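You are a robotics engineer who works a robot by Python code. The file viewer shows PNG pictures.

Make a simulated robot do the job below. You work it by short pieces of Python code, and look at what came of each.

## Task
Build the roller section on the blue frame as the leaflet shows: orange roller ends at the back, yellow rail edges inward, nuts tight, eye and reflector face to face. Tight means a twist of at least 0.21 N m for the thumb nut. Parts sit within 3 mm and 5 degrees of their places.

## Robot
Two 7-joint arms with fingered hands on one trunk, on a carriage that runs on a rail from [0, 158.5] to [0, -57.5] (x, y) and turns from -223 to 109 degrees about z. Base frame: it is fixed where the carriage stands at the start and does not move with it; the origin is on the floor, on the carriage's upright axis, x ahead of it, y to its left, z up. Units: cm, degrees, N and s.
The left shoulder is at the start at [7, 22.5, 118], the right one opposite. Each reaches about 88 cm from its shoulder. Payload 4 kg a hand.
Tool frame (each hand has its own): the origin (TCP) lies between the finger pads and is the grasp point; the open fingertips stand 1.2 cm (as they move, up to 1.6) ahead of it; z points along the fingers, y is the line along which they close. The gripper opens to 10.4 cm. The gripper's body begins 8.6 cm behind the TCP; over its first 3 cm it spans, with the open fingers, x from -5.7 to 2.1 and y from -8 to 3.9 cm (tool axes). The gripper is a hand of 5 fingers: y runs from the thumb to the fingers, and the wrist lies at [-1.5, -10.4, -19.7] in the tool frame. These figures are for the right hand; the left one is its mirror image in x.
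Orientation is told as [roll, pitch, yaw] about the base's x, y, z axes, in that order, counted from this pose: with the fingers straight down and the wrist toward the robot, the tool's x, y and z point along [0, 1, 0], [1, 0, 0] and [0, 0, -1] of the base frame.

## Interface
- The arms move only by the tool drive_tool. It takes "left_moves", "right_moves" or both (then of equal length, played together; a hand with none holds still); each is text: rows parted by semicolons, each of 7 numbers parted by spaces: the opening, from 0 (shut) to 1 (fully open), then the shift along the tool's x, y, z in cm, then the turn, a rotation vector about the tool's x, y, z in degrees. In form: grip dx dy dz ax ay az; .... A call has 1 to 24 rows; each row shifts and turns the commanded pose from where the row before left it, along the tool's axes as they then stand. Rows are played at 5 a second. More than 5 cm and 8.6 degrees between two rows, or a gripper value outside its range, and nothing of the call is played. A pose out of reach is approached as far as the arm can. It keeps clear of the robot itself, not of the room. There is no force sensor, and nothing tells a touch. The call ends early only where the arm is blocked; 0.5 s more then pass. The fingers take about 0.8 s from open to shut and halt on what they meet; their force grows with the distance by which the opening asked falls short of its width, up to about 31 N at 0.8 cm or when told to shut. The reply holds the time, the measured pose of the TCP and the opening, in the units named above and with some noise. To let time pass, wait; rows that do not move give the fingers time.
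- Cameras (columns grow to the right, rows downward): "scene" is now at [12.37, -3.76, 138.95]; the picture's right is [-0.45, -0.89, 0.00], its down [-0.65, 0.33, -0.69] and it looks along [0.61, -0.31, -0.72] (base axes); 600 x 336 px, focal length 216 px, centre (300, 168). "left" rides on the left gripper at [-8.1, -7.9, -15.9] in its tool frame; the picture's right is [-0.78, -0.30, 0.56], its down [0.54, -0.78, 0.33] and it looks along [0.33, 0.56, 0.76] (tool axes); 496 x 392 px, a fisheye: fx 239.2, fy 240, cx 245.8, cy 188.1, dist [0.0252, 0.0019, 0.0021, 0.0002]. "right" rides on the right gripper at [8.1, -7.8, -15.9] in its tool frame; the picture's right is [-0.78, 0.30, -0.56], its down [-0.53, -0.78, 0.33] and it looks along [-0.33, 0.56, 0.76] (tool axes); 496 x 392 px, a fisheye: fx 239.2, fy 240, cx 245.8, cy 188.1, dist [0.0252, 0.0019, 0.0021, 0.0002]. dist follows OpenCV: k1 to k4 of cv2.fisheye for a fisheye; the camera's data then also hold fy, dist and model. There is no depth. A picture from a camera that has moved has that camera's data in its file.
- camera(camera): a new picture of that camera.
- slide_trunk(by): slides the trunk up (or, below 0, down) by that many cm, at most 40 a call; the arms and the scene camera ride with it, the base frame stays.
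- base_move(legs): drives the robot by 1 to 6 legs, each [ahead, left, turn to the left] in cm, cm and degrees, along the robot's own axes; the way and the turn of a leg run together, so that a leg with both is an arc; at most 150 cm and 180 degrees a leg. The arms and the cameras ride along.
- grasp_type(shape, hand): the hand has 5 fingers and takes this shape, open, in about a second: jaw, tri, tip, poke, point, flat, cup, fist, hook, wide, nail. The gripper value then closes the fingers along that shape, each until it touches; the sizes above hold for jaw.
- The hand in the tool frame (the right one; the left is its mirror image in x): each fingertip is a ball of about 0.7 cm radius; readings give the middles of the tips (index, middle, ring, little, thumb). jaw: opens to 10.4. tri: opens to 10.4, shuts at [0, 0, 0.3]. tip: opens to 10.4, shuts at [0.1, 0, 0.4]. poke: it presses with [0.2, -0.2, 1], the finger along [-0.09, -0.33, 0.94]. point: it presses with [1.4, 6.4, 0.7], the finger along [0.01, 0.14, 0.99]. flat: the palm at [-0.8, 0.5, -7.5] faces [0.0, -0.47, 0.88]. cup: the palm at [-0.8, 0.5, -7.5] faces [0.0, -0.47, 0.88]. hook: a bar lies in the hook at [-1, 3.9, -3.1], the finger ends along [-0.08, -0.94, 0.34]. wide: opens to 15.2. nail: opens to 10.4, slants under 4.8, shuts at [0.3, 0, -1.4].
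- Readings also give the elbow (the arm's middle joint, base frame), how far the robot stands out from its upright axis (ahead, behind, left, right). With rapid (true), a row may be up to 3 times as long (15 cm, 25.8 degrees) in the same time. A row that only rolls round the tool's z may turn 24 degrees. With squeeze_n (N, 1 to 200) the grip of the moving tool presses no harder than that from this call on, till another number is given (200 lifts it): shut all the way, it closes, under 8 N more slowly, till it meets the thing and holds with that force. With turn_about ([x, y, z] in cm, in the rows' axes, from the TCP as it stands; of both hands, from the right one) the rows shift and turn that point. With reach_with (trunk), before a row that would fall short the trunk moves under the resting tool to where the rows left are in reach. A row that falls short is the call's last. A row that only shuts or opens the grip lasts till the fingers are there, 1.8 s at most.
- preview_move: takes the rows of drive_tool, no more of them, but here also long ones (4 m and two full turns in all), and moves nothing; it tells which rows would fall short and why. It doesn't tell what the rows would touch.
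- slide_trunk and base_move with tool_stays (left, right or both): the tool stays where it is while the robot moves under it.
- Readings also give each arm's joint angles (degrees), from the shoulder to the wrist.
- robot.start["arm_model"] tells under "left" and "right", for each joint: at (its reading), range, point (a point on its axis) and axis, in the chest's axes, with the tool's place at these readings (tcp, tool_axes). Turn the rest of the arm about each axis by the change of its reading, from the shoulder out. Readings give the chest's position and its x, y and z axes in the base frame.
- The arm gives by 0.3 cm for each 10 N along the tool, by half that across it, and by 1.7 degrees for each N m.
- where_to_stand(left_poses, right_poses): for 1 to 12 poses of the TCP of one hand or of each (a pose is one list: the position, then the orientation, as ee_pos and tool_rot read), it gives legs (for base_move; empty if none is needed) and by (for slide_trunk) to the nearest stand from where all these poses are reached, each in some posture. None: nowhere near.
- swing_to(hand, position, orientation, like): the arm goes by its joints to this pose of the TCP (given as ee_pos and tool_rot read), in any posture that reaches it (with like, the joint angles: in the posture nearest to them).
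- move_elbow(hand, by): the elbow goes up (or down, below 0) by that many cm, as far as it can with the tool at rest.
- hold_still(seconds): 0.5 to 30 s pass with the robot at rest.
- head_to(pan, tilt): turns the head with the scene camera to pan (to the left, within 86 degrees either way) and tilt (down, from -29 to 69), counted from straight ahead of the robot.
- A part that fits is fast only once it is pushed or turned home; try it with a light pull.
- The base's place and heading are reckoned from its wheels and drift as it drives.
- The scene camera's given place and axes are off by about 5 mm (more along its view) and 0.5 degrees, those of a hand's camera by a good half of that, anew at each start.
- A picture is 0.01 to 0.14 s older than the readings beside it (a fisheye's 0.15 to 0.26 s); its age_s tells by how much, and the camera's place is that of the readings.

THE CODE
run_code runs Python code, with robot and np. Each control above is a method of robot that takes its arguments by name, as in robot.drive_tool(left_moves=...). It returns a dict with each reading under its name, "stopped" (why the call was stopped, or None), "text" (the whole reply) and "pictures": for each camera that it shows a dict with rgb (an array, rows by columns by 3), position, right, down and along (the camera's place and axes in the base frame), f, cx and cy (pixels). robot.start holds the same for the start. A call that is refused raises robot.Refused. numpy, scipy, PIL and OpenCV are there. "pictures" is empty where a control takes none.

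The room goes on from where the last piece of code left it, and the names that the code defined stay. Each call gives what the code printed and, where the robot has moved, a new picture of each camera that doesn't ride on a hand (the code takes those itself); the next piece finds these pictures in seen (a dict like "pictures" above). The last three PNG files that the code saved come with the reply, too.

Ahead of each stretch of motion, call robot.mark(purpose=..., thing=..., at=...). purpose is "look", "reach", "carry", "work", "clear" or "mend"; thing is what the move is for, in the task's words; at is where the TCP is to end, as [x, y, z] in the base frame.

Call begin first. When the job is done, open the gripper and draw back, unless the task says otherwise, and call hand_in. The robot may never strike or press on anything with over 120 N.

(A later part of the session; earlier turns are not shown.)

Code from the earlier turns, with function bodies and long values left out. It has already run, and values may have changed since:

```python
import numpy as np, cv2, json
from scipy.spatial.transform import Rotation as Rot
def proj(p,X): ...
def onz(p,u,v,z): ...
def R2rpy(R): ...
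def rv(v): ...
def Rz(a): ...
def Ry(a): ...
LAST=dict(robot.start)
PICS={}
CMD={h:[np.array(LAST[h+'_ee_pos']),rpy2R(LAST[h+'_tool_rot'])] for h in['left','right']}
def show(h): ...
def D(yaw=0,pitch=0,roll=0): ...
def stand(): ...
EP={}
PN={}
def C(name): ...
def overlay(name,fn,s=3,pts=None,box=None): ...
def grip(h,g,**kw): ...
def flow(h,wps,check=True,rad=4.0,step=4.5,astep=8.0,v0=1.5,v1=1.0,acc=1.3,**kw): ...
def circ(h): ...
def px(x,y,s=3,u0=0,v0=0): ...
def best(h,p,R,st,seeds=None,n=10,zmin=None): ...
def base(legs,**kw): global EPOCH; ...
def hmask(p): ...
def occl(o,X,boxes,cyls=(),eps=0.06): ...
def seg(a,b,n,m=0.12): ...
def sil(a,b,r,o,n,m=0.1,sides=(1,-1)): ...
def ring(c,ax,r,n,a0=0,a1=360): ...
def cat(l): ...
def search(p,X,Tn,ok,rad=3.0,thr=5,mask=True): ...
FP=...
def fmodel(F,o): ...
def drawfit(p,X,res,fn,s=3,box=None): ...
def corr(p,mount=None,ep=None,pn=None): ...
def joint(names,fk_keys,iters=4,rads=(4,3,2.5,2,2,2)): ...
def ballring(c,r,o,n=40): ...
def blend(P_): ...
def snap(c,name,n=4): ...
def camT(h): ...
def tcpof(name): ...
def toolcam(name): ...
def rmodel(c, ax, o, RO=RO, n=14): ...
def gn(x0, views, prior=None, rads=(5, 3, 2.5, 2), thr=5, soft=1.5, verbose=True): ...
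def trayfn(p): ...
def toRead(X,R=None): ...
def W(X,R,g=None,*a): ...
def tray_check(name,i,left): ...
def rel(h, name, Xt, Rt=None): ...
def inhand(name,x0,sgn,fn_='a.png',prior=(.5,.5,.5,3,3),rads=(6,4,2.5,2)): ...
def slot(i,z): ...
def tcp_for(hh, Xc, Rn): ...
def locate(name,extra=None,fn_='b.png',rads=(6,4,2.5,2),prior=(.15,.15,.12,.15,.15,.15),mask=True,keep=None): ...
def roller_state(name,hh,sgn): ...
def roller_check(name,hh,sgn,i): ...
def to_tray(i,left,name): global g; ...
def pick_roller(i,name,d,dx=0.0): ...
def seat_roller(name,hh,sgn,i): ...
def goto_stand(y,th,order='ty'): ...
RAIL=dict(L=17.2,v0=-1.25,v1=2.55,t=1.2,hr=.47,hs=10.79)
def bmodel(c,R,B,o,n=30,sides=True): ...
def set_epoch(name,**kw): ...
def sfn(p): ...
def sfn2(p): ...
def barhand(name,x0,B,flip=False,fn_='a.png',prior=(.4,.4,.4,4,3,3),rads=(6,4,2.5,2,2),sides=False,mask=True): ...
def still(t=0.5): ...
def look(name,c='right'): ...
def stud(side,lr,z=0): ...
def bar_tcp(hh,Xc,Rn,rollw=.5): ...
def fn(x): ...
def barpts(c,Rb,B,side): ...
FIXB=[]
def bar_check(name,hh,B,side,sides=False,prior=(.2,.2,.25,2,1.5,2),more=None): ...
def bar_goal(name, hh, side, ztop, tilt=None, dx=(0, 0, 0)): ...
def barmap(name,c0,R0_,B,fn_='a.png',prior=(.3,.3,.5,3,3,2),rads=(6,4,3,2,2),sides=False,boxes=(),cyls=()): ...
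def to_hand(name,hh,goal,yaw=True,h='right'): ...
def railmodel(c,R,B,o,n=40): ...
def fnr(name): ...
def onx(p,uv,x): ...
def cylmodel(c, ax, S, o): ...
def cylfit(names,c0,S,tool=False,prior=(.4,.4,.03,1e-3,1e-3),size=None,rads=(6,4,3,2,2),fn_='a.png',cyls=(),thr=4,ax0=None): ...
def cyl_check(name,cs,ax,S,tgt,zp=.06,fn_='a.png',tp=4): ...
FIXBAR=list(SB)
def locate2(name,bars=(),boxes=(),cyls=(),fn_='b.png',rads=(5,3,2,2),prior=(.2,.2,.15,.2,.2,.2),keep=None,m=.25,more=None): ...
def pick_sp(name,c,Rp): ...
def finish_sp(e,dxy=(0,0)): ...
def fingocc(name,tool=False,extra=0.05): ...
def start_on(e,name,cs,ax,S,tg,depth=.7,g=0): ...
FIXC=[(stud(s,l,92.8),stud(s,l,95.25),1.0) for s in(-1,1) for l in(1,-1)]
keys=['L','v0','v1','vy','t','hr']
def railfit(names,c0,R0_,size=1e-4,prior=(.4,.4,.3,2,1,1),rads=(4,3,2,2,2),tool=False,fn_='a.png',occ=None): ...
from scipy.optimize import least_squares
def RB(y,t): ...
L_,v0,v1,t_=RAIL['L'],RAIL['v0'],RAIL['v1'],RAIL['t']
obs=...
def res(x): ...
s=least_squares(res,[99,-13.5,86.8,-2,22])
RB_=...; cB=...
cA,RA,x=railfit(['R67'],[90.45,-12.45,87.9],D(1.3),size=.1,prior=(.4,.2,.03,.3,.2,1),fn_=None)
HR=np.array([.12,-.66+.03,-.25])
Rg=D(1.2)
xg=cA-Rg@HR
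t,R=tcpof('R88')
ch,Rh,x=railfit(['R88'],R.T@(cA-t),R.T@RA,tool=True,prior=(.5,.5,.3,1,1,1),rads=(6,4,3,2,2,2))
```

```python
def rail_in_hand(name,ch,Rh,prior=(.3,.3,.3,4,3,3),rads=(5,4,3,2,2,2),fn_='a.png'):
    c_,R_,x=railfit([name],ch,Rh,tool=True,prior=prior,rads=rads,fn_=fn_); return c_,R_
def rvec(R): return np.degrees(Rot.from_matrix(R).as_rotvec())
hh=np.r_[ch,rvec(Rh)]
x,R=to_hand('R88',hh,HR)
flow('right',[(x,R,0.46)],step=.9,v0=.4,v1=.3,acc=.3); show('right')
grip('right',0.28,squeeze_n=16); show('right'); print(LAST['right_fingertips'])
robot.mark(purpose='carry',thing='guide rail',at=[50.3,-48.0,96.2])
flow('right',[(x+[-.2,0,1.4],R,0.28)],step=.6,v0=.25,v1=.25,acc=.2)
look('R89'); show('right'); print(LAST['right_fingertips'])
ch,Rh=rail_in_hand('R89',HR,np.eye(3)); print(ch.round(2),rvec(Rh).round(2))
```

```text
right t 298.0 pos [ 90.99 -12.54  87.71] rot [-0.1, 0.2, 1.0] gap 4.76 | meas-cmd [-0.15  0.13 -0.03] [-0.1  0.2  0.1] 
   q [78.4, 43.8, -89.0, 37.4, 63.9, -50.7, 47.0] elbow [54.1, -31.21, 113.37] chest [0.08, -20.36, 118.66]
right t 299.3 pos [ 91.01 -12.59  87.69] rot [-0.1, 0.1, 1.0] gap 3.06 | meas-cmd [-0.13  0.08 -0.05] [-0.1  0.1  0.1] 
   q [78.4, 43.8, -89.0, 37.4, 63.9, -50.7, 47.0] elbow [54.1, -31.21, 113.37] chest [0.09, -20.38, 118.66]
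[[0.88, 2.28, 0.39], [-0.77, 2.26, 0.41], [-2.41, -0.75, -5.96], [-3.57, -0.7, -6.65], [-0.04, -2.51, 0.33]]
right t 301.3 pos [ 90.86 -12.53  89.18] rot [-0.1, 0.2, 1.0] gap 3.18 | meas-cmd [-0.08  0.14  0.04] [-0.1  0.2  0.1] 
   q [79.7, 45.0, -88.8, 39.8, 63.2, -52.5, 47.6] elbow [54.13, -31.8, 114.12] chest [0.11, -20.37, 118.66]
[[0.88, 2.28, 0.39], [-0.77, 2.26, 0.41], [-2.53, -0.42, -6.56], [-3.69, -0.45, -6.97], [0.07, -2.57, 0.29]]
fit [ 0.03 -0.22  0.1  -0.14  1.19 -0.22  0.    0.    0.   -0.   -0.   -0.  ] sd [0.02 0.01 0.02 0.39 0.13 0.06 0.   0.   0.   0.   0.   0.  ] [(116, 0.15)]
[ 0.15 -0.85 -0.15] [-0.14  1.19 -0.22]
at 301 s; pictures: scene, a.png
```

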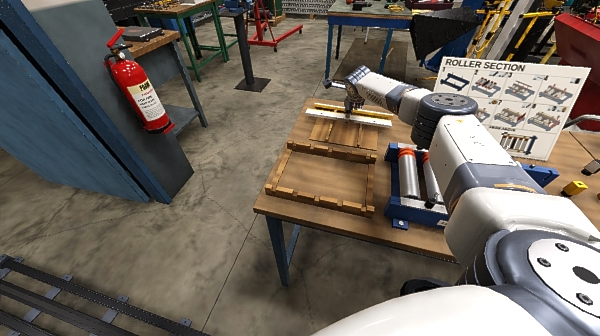

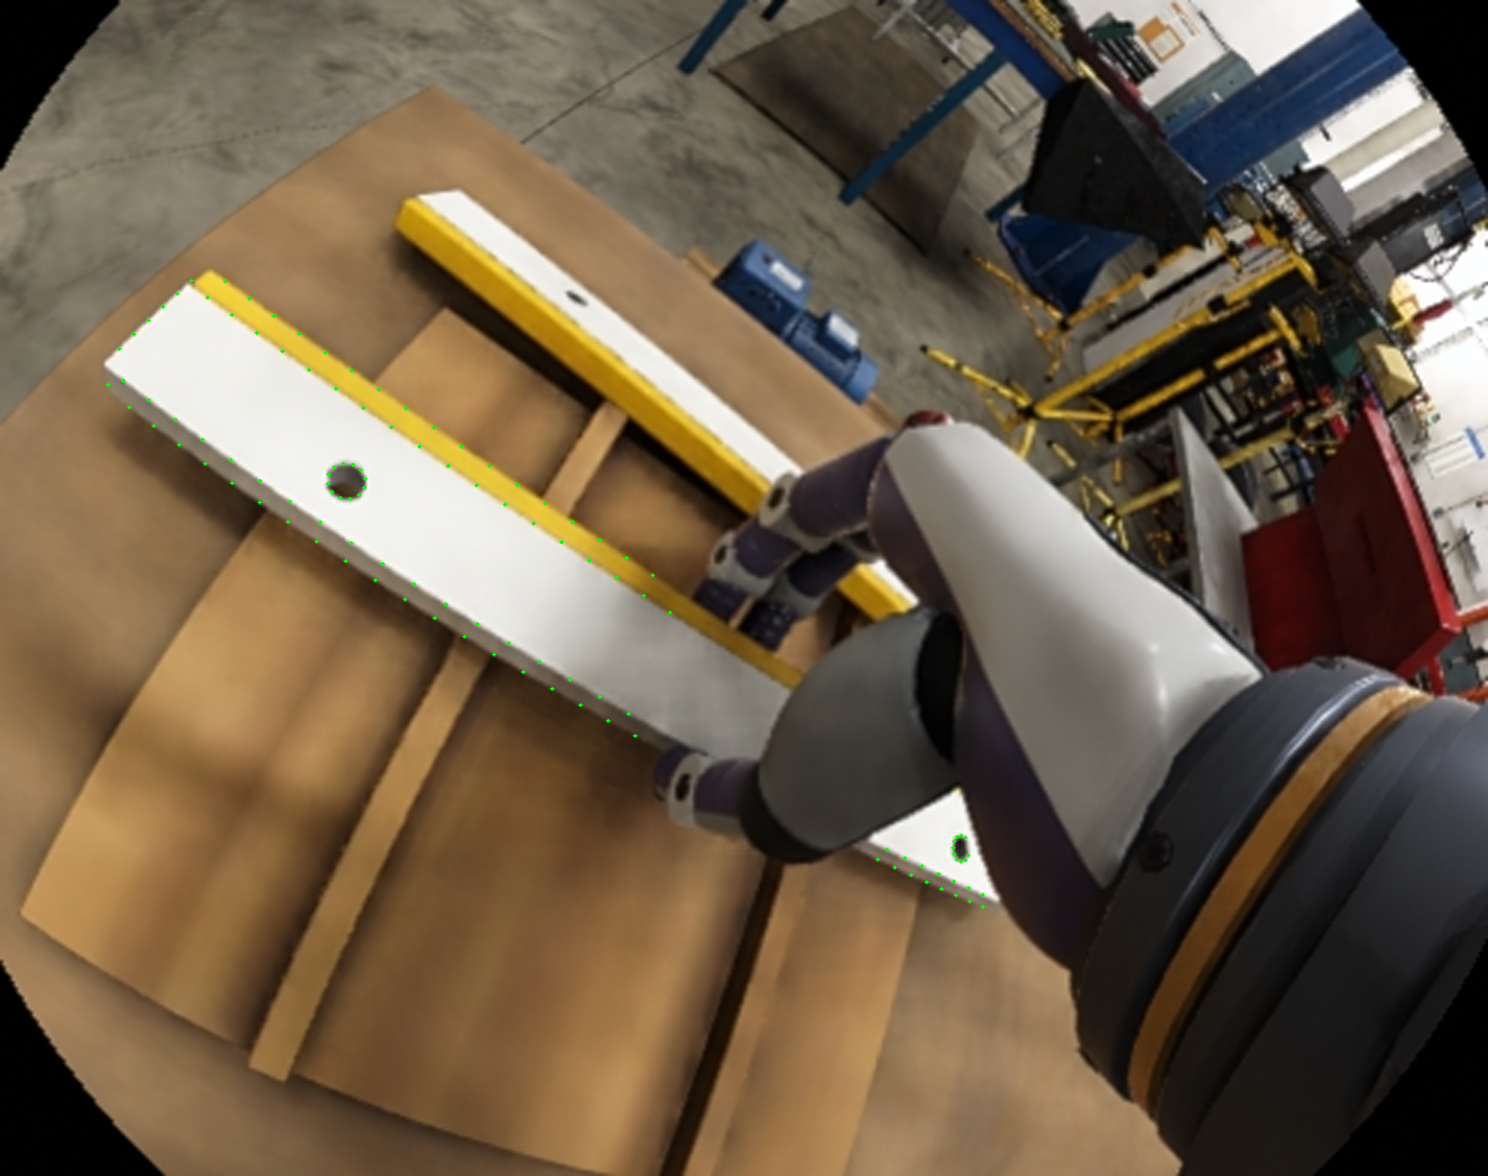

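```python
y0,t0,_=stand()
pr=np.array([49.65+.85,-48.0+43,0]); xw=Rz(t0)@pr+[0,y0,103.3]
flow('right',[([89.5,-12.3,97],D(2),0.28,6),(xw,D(t0),0.28)],step=3.5,astep=3.2,v0=.8,v1=.6,acc=.6)
show('right')
goto_stand(-43,0,'yt')
look('R90'); show('right')
ch,Rh=rail_in_hand('R90',ch,Rh); print(ch.round(2),rvec(Rh).round(2))
t,R=tcpof('R90'); x=locate2('R90',[(t+R@ch,R@Rh,RAIL)]+FIXBAR,(),FIXC,rads=(10,8,6,4,3,2,2),prior=(.4,.6,.15,.15,.15,.5))
```

```text
right t 306.1 pos [ 40.48  10.32 103.24] rot [-0.1, -0.2, 42.7] gap 3.06 | meas-cmd [-0.    0.09 -0.06] [ 0.06 -0.21 -0.04] 
   q [94.6, 31.0, -86.1, 118.9, 59.2, -91.8, 86.5] elbow [53.35, -23.5, 120.68] chest [-0.04, -20.44, 118.03]
base [-0.11, -42.5, 0.7] [-0.09, -42.64, 118.12] 0.4
right t 310.1 pos [ 50.62 -47.31 103.15] rot [0.0, -0.2, 0.4] gap 3.19 | meas-cmd [-0.01 -0.01  0.01] [ 0.  -0.1  0. ] 
   q [94.6, 30.9, -86.2, 118.8, 59.2, -91.8, 86.5] elbow [37.12, -80.72, 120.42] chest [-0.1, -42.62, 118.12]
fit [ 0.02  0.03 -0.01  0.06 -1.92  0.48  0.    0.    0.   -0.   -0.    0.  ] sd [0.02 0.01 0.02 0.4  0.14 0.06 0.   0.   0.   0.   0.   0.  ] [(113, 0.21)]
[ 0.17 -0.82 -0.15] [-0.08 -0.73  0.26]
fit [ 0.07  0.2   0.02 -0.06  0.21 -0.01] sd [0.01 0.02 0.02 0.06 0.06 0.03] [(144, 0.16)]
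at 310 s; pictures: scene, a.png, b.png
```

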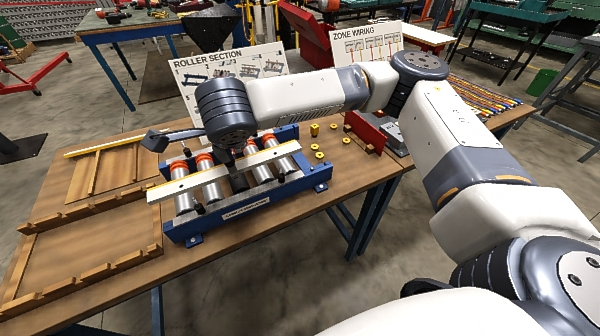

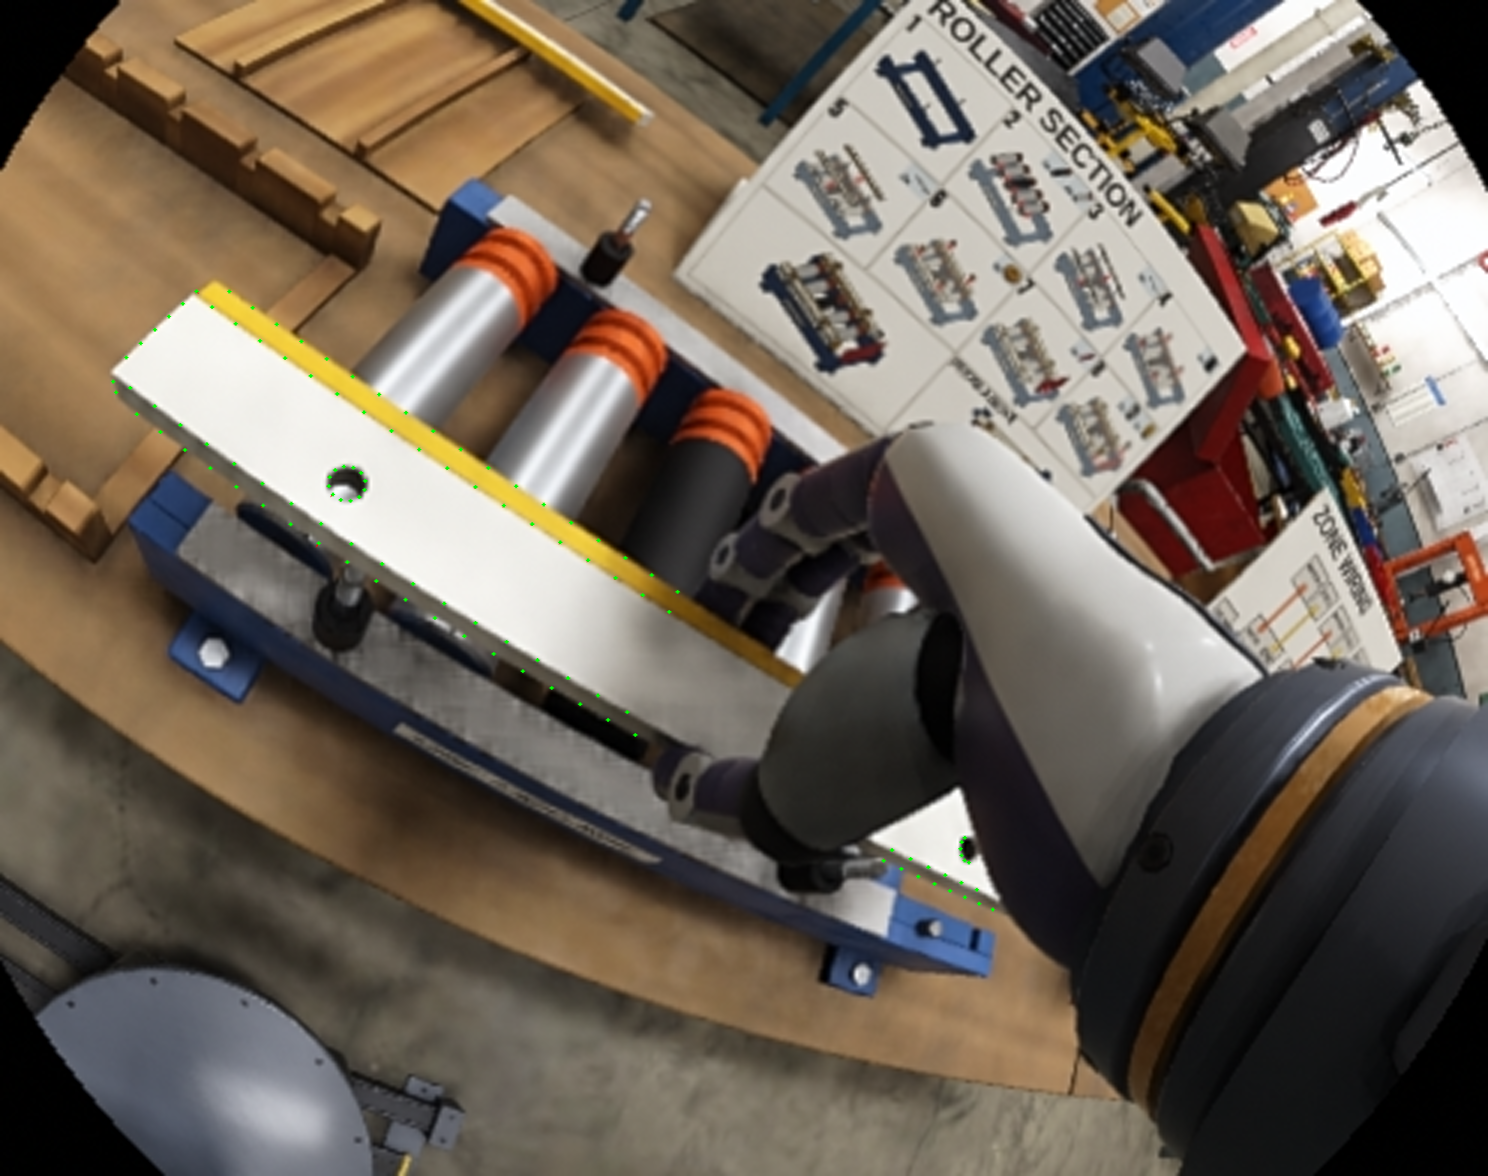

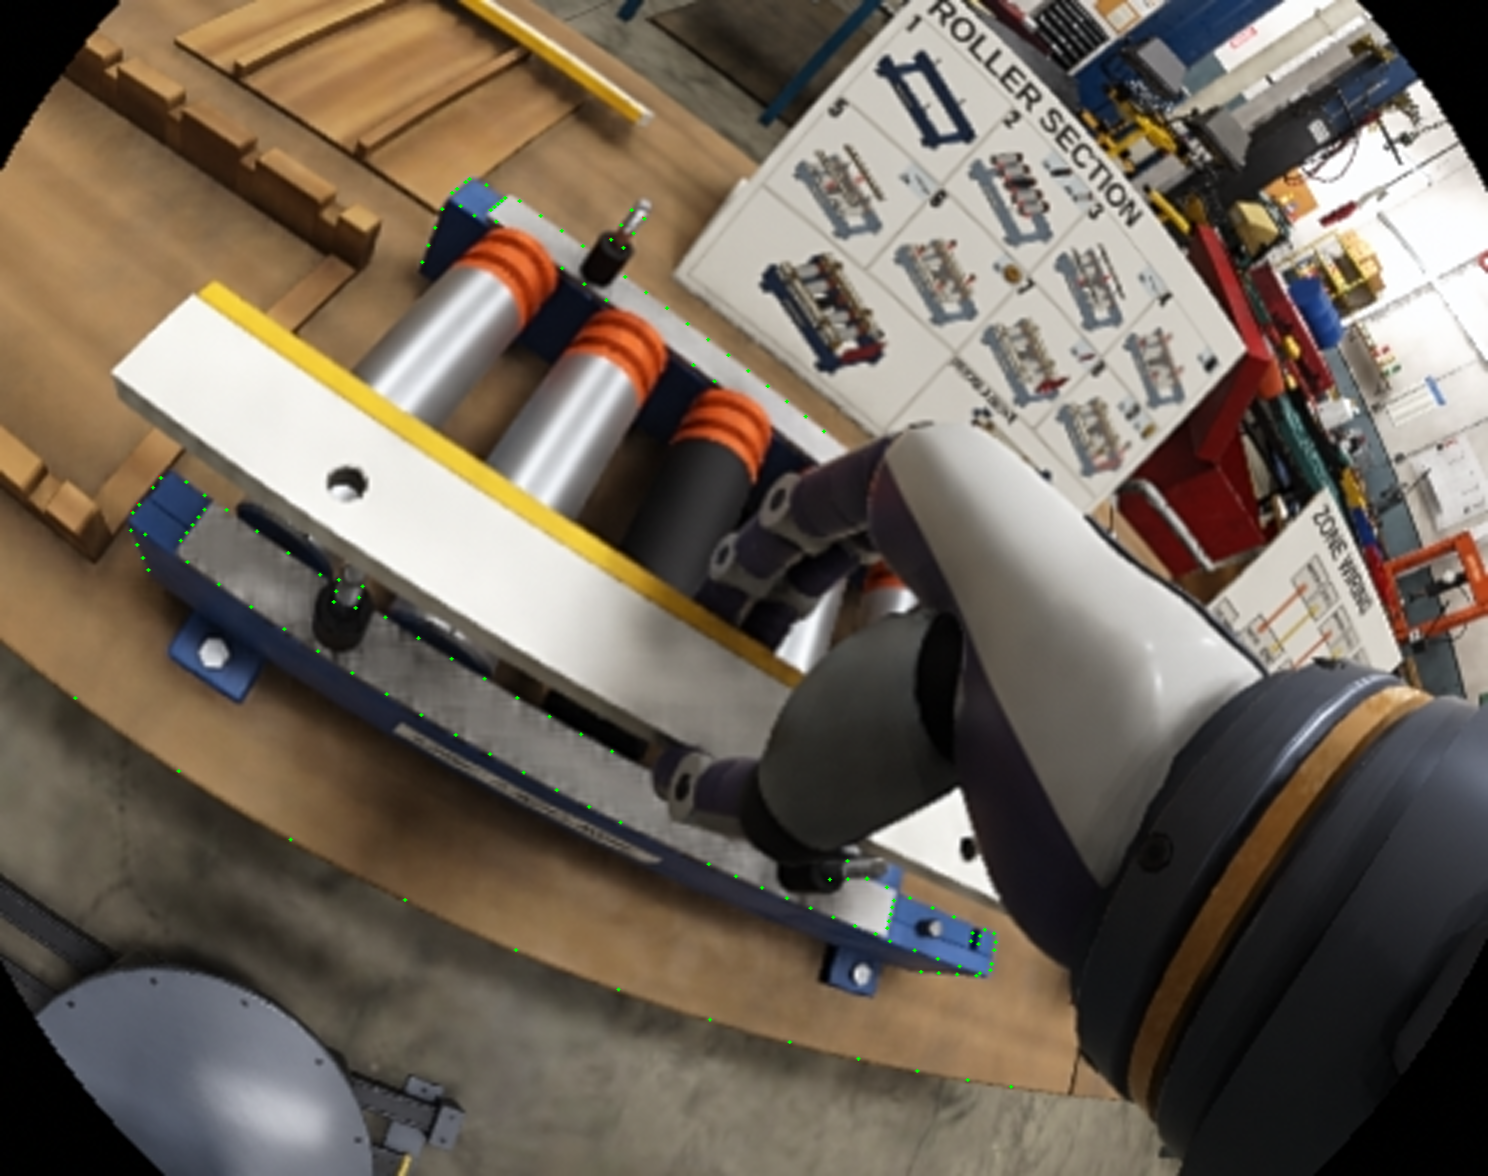

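```python
e_=PICS['R90']['epoch']; x=PN['R90']; EP[e_]=EP[e_]+[x[0],x[1],0]; PN['R90']=x-[x[0],x[1],0,0,0,0]
def railmodel(c,R,B,o,n=40):
    ol=R.T@(o-c); L,v0,v1,t=B['L'],B['v0'],B['v1'],B['t']; E=[]
    for v in(v0,v1):
        E.append(seg([-L,v,0],[L,v,0],n,.02)); E.append(seg([-L,v,t],[L,v,t],B.get('nb',2),.02))
    E.append(seg([-L,B['vy'],0],[L,B['vy'],0],n,.02))
    for u in(-L,L):
        E.append(seg([u,v0,0],[u,B['vy'],0],6,.15)); E.append(seg([u,v0,t],[u,v1,t],3,.15))
    for u in(-B['hs'],B['hs']): E.append(ring([u,0,0],[0,0,1],B['hr'],16))
    X,Tn=cat(E); vis=~occl(ol,X,[([-L,v0,0],[L,v1,t])],(),.02)
    return X@R.T+c,Tn@R.T,vis
def rail_check(name,ch,Rh,side):
    ch,Rh=rail_in_hand(name,ch,Rh)
    t,R=tcpof(name); locate2(name,[(t+R@ch,R@Rh,RAIL)]+FIXBAR,FIXB,FIXC); t,R=tcpof(name); c,Rb=t+R@ch,R@Rh
    sg=np.sign(Rb[1,0]); e=[c+Rb@[sg*lr*RAIL['hs'],0,RAIL['t']]-stud(side,lr,FP['sz']) for lr in(1,-1)]
    print('in hand',ch.round(2),rvec(Rh).round(2),'roll',round(float(np.degrees(np.arcsin(Rb[2,1]))),1),'PN',PN[name].round(2),'\nleft hole-stud',e[0].round(2),'right hole-stud',e[1].round(2)); return ch,Rh,e,c,Rb
def rail_goal(name,ch,Rh,side,ztop,tilt=None,dx=(0,0,0),level=False):
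    t,R=tcpof(name); Rb=R@Rh; u=Rb[:,0]*np.sign(Rb[1,0])
    tl=-np.degrees(np.arcsin(u[2])) if tilt is None else tilt
    ud=np.array([0,np.cos(np.radians(tl)),-np.sin(np.radians(tl))]); Q=rv(np.degrees(np.cross(u,ud)))
    if level: Q=Ry(np.degrees(np.arcsin((Q@Rb)[0,2])))@Q
    Rn=Q@R; return rel('right',name,stud(side,0,ztop)+dx-Rn@ch,Rn)
ch,Rh,e,c,Rb=rail_check('R90',ch,Rh,-1)
x,R=rail_goal('R90',ch,Rh,-1,99.95,tilt=.3); print(x-CMD['right'][0],rvec(R@CMD['right'][1].T))
flow('right',[(x+[0,0,1.2],R,0.28,1),(x,R,0.28)],step=1,astep=1,v0=.3,v1=.15,acc=.2)
look('R91'); show('right')
ch,Rh,e,c,Rb=rail_check('R91',ch,Rh,-1)
overlay('R91','c.png',10,barpts(c,Rb,RAIL,-1),(80,135,150,205))
```

```text
fit [-0.01 -0.   -0.    0.17  0.12 -0.05  0.    0.    0.   -0.   -0.    0.  ] sd [0.02 0.01 0.02 0.44 0.14 0.07 0.   0.   0.   0.   0.   0.  ] [(91, 0.23)]
fit [ 0.    0.    0.02 -0.05  0.23 -0.01] sd [0.01 0.02 0.02 0.06 0.06 0.03] [(144, 0.16)]
in hand [ 0.16 -0.82 -0.16] [ 0.09 -0.62  0.21] roll -0.1 PN [ 0.    0.    0.02 -0.05  0.23 -0.01] 
left hole-stud [0.15 0.84 3.59] right hole-stud [0.21 0.84 3.85]
[-0.18300652 -0.85309837 -3.32252185] [ 0.39763548 -0.00058371 -0.17811353]
right t 313.0 pos [ 50.36 -48.02  99.77] rot [0.5, -0.5, 0.3] gap 3.19 | meas-cmd [-0.09  0.13 -0.05] [ 0.1  -0.4   0.08] 
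   q [90.8, 32.9, -88.4, 120.9, 54.2, -89.6, 87.9] elbow [37.01, -81.7, 118.44] chest [0.06, -42.75, 118.18]
fit [ 0.01  0.    0.    0.03 -0.05  0.02  0.    0.    0.   -0.   -0.   -0.  ] sd [0.02 0.01 0.02 0.43 0.14 0.07 0.   0.   0.   0.   0.   0.  ] [(91, 0.2)]
fit [ 0.01 -0.27 -0.08 -0.06  0.19 -0.02] sd [0.01 0.03 0.02 0.08 0.06 0.03] [(101, 0.14)]
in hand [ 0.17 -0.82 -0.16] [ 0.12 -0.66  0.23] roll 0.2 PN [ 0.01 -0.27 -0.08 -0.06  0.19 -0.02] 
left hole-stud [-0.09 -0.04  0.25] right hole-stud [-0.05 -0.05  0.35]
at 313 s; pictures: scene, a.png, b.png, c.png
```

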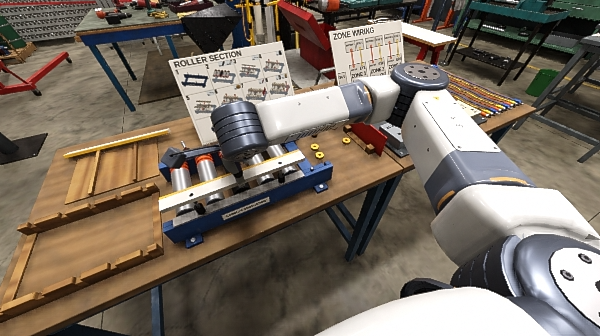

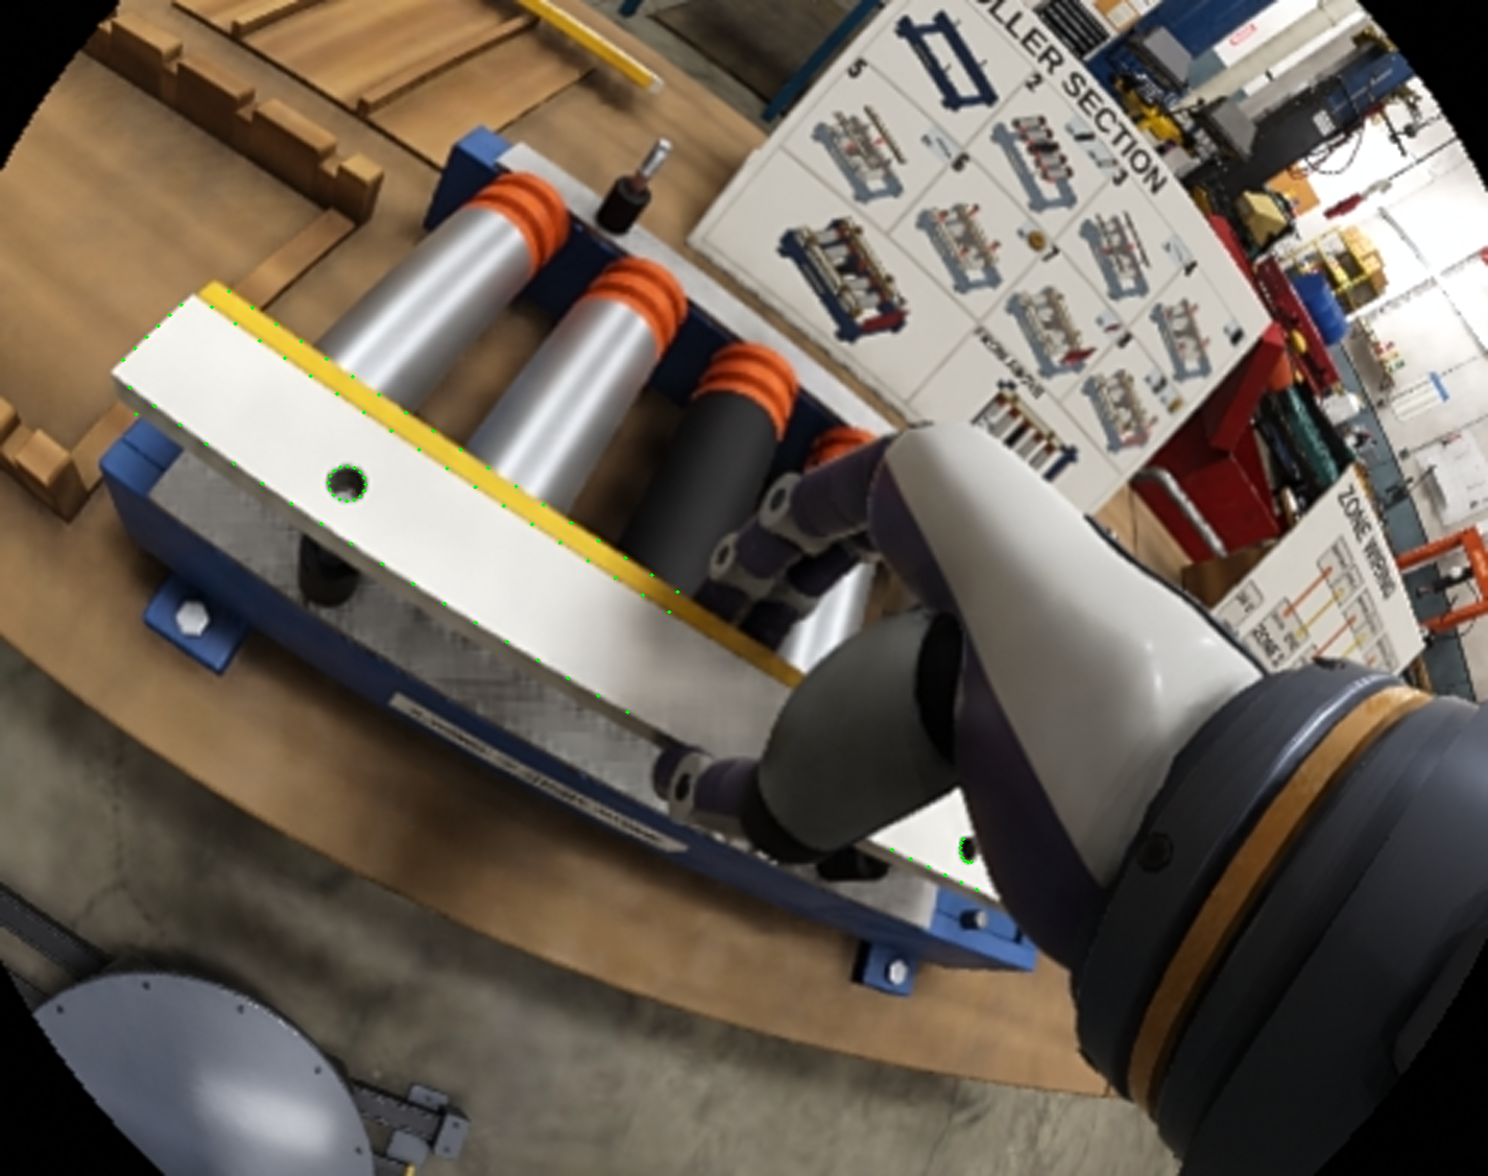

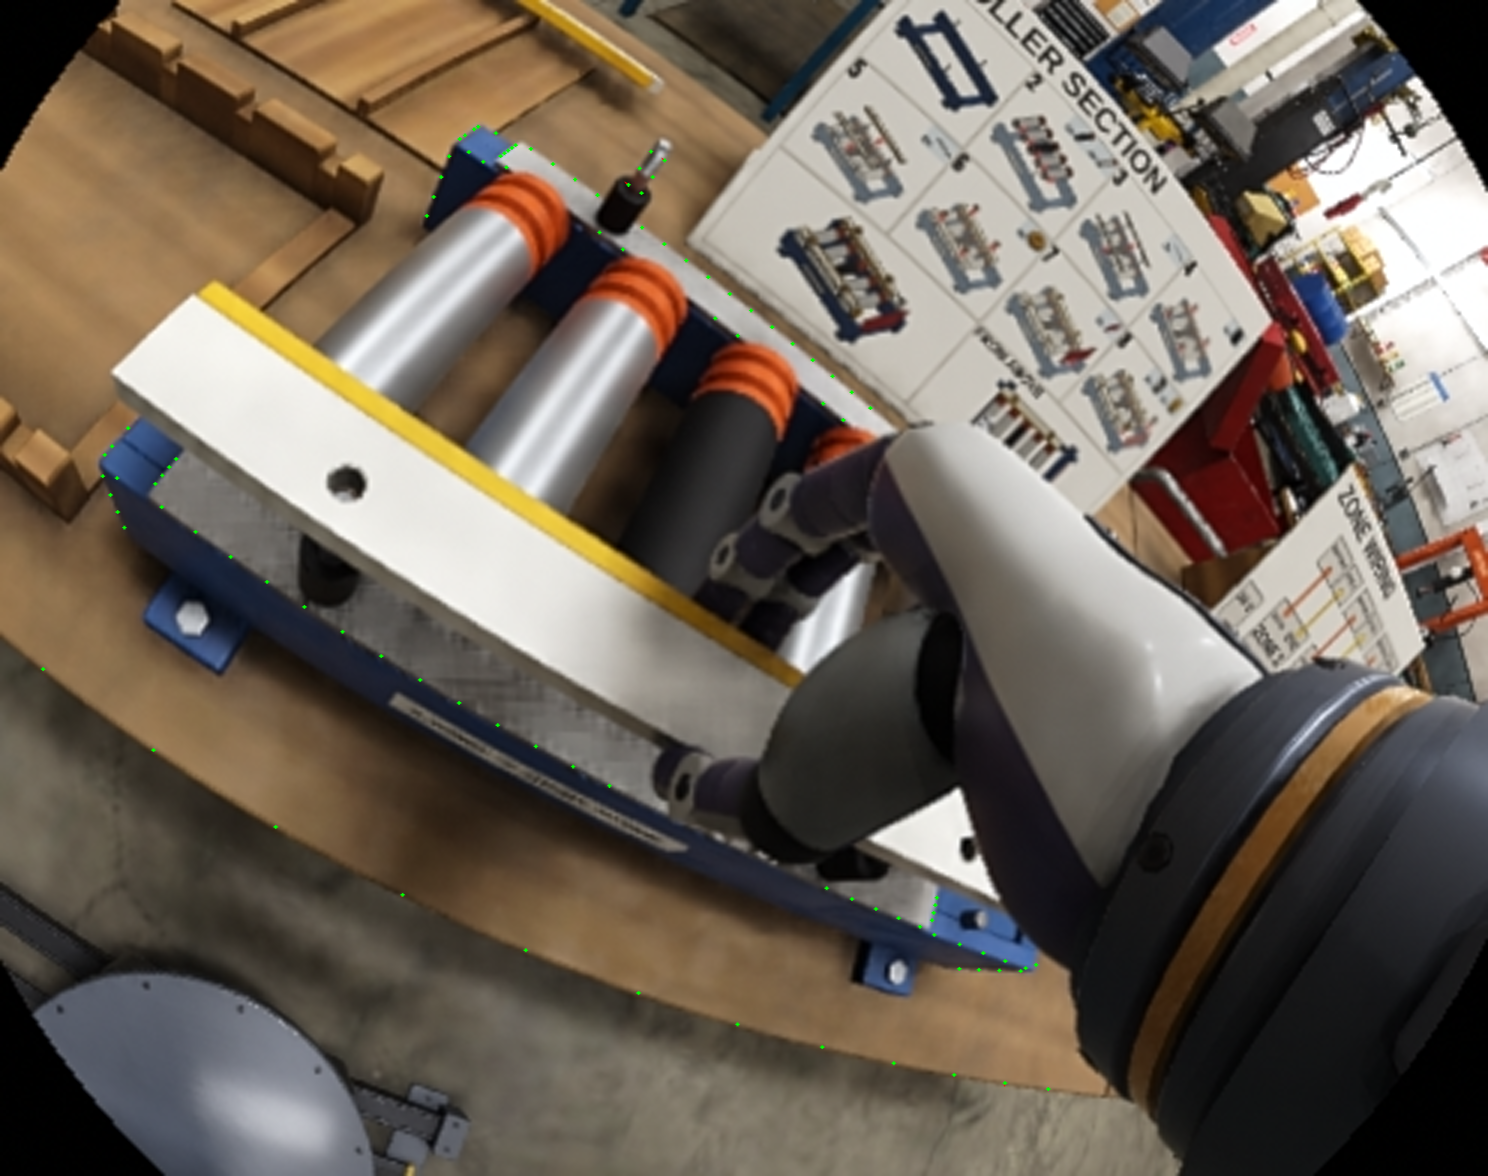

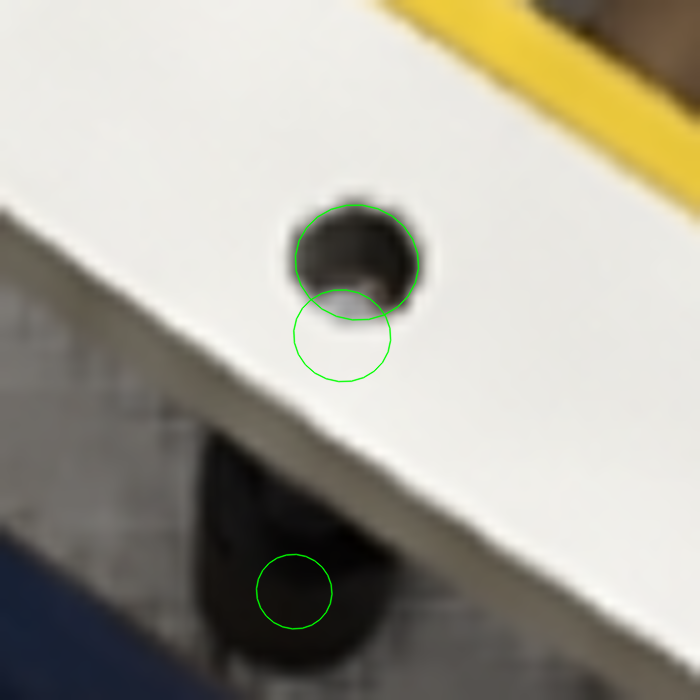

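```python
x,R=rail_goal('R91',ch,Rh,-1,98.7); print(x-CMD['right'][0],rvec(R@CMD['right'][1].T))
x0=CMD['right'][0]
flow('right',[([x[0],x[1],x0[2]-.15],R,0.28,.1),(x,R,0.28)],step=.25,astep=.4,v0=.1,v1=.15,acc=.08)
look('R92'); show('right')
ch,Rh,e,c,Rb=rail_check('R92',ch,Rh,-1)
overlay('R92','b.png',10,barpts(c,Rb,RAIL,-1),(80,135,150,205))
overlay('R92','c.png',10,barpts(c,Rb,RAIL,-1),(270,250,350,320))
```

```text
[ 0.07486617  0.03664455 -1.15009599] [-0.00031013 -0.00046123 -0.10059635]
right t 315.1 pos [ 50.49 -48.1   98.63] rot [0.5, -0.4, 0.3] gap 3.19 | meas-cmd [-0.03  0.02 -0.04] [ 0.1  -0.3   0.18] 
   q [89.6, 32.8, -89.2, 120.6, 52.5, -88.9, 88.2] elbow [36.89, -81.44, 117.96] chest [0.06, -42.75, 118.18]
fit [-0.03  0.   -0.01  0.24  0.34  0.23  0.    0.    0.   -0.   -0.   -0.  ] sd [0.02 0.01 0.02 0.43 0.14 0.07 0.   0.   0.   0.   0.   0.  ] [(91, 0.21)]
fit [ 0.   -0.12 -0.07  0.01  0.14 -0.03] sd [0.01 0.03 0.02 0.08 0.06 0.03] [(101, 0.16)]
in hand [ 0.14 -0.82 -0.17] [ 0.35 -0.32  0.46] roll -0.1 PN [ 0.   -0.12 -0.07  0.01  0.14 -0.03] 
left hole-stud [ 0.1  -0.04 -0.77] right hole-stud [ 0.05 -0.04 -0.82]
at 315 s; pictures: scene, a.png, b.png, c.png
```

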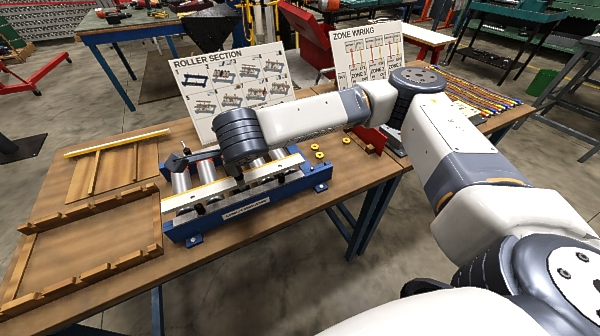

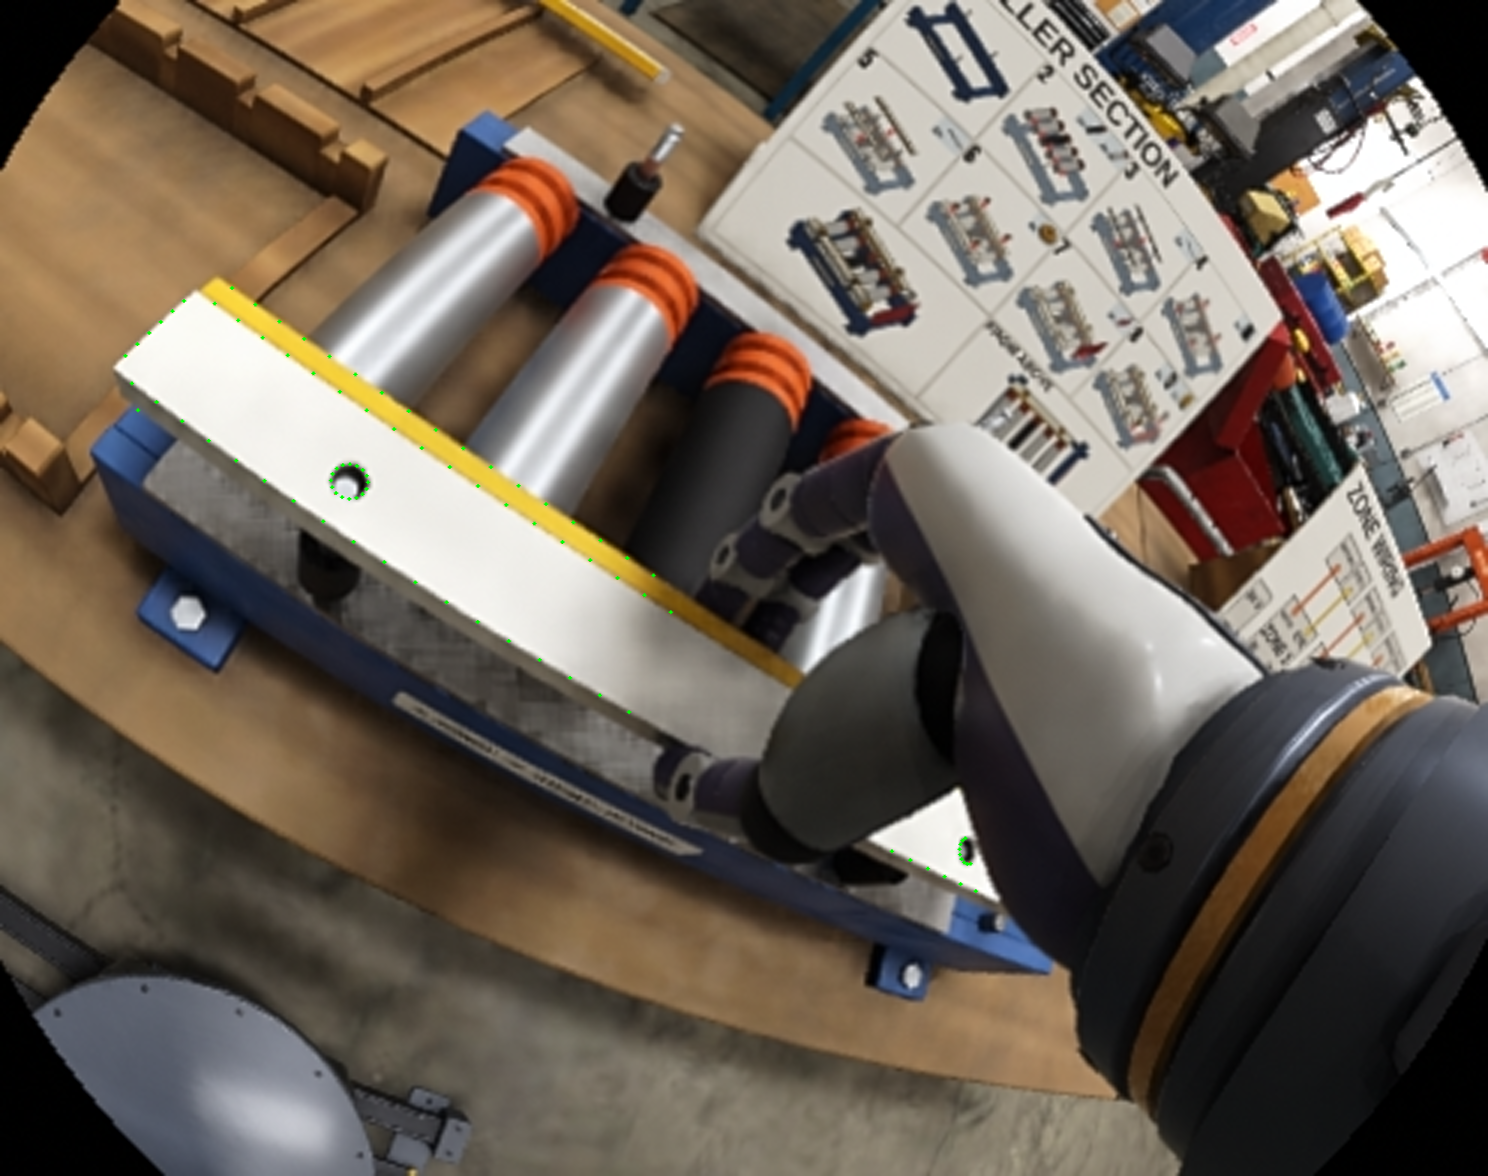

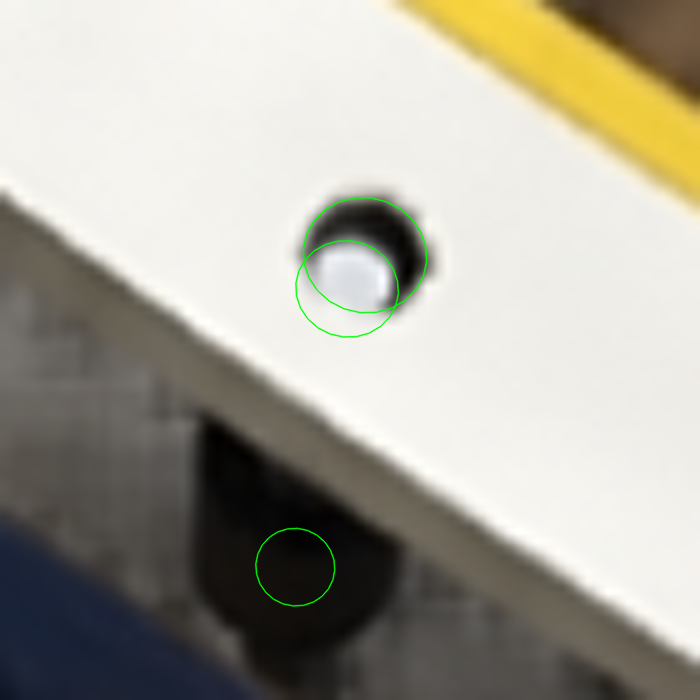

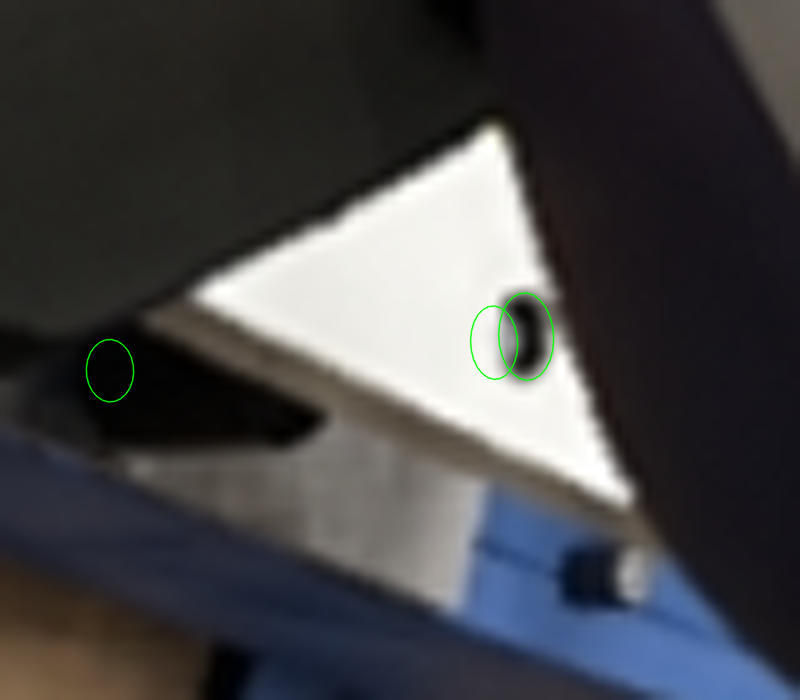

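```python
x0,R0_=CMD['right']
flow('right',[(x0+[-.06,.03,-.5],R0_,0.28,.3),(x0+[-.07,.04,-2.3],R0_,0.28)],step=.7,v0=.2,v1=.15,acc=.2); show('right')
robot.mark(purpose='clear',thing='guide rail',at=[54,-47,103.5])
grip('right',0.47)
x0,R0_=CMD['right']
flow('right',[(x0+[0,0,4],R0_,0.48,2),(x0+[3.5,0,7.3],R0_,0.5)],step=2.5,v0=.8,v1=1,acc=.8)
look('R93'); show('right')
cF=stud(-1,0,96.45)
locate2('R93',[(cF,D(0),RAIL)]+FIXBAR,(),FIXC)
cF,RF,x=railfit(['R93'],cF,D(0),prior=(.3,.3,.5,3,2,1)); print(cF.round(2),R2rpy(RF).round(2))
```

```text
right t 317.0 pos [ 50.48 -48.03  96.45] rot [0.5, -0.5, 0.3] gap 3.19 | meas-cmd [0.03 0.05 0.08] [ 0.1  -0.4   0.18] 
   q [88.3, 32.7, -91.9, 120.5, 49.8, -87.1, 89.7] elbow [37.15, -81.66, 117.29] chest [0.06, -42.72, 118.17]
right t 320.5 pos [ 53.82 -48.13 103.7 ] rot [0.5, -0.5, 0.3] gap 5.03 | meas-cmd [-0.13 -0.05  0.03] [ 0.1  -0.4   0.18] 
   q [94.1, 31.8, -85.3, 113.5, 58.9, -88.8, 81.0] elbow [37.17, -81.01, 119.98] chest [0.05, -42.74, 118.17]
fit [-0.02 -0.16 -0.06 -0.12  0.24 -0.  ] sd [0.02 0.03 0.02 0.07 0.08 0.03] [(118, 0.17)]
fit [ 0.   -0.01  0.13 -2.26 -0.07 -0.12  0.    0.    0.   -0.   -0.    0.  ] sd [0.01 0.02 0.03 0.86 0.14 0.04 0.   0.   0.   0.   0.   0.  ] [(149, 0.24)]
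[ 49.65 -47.86  96.58] [-0.07 -2.26  0.13]
at 321 s; pictures: scene, b.png, a.png
```

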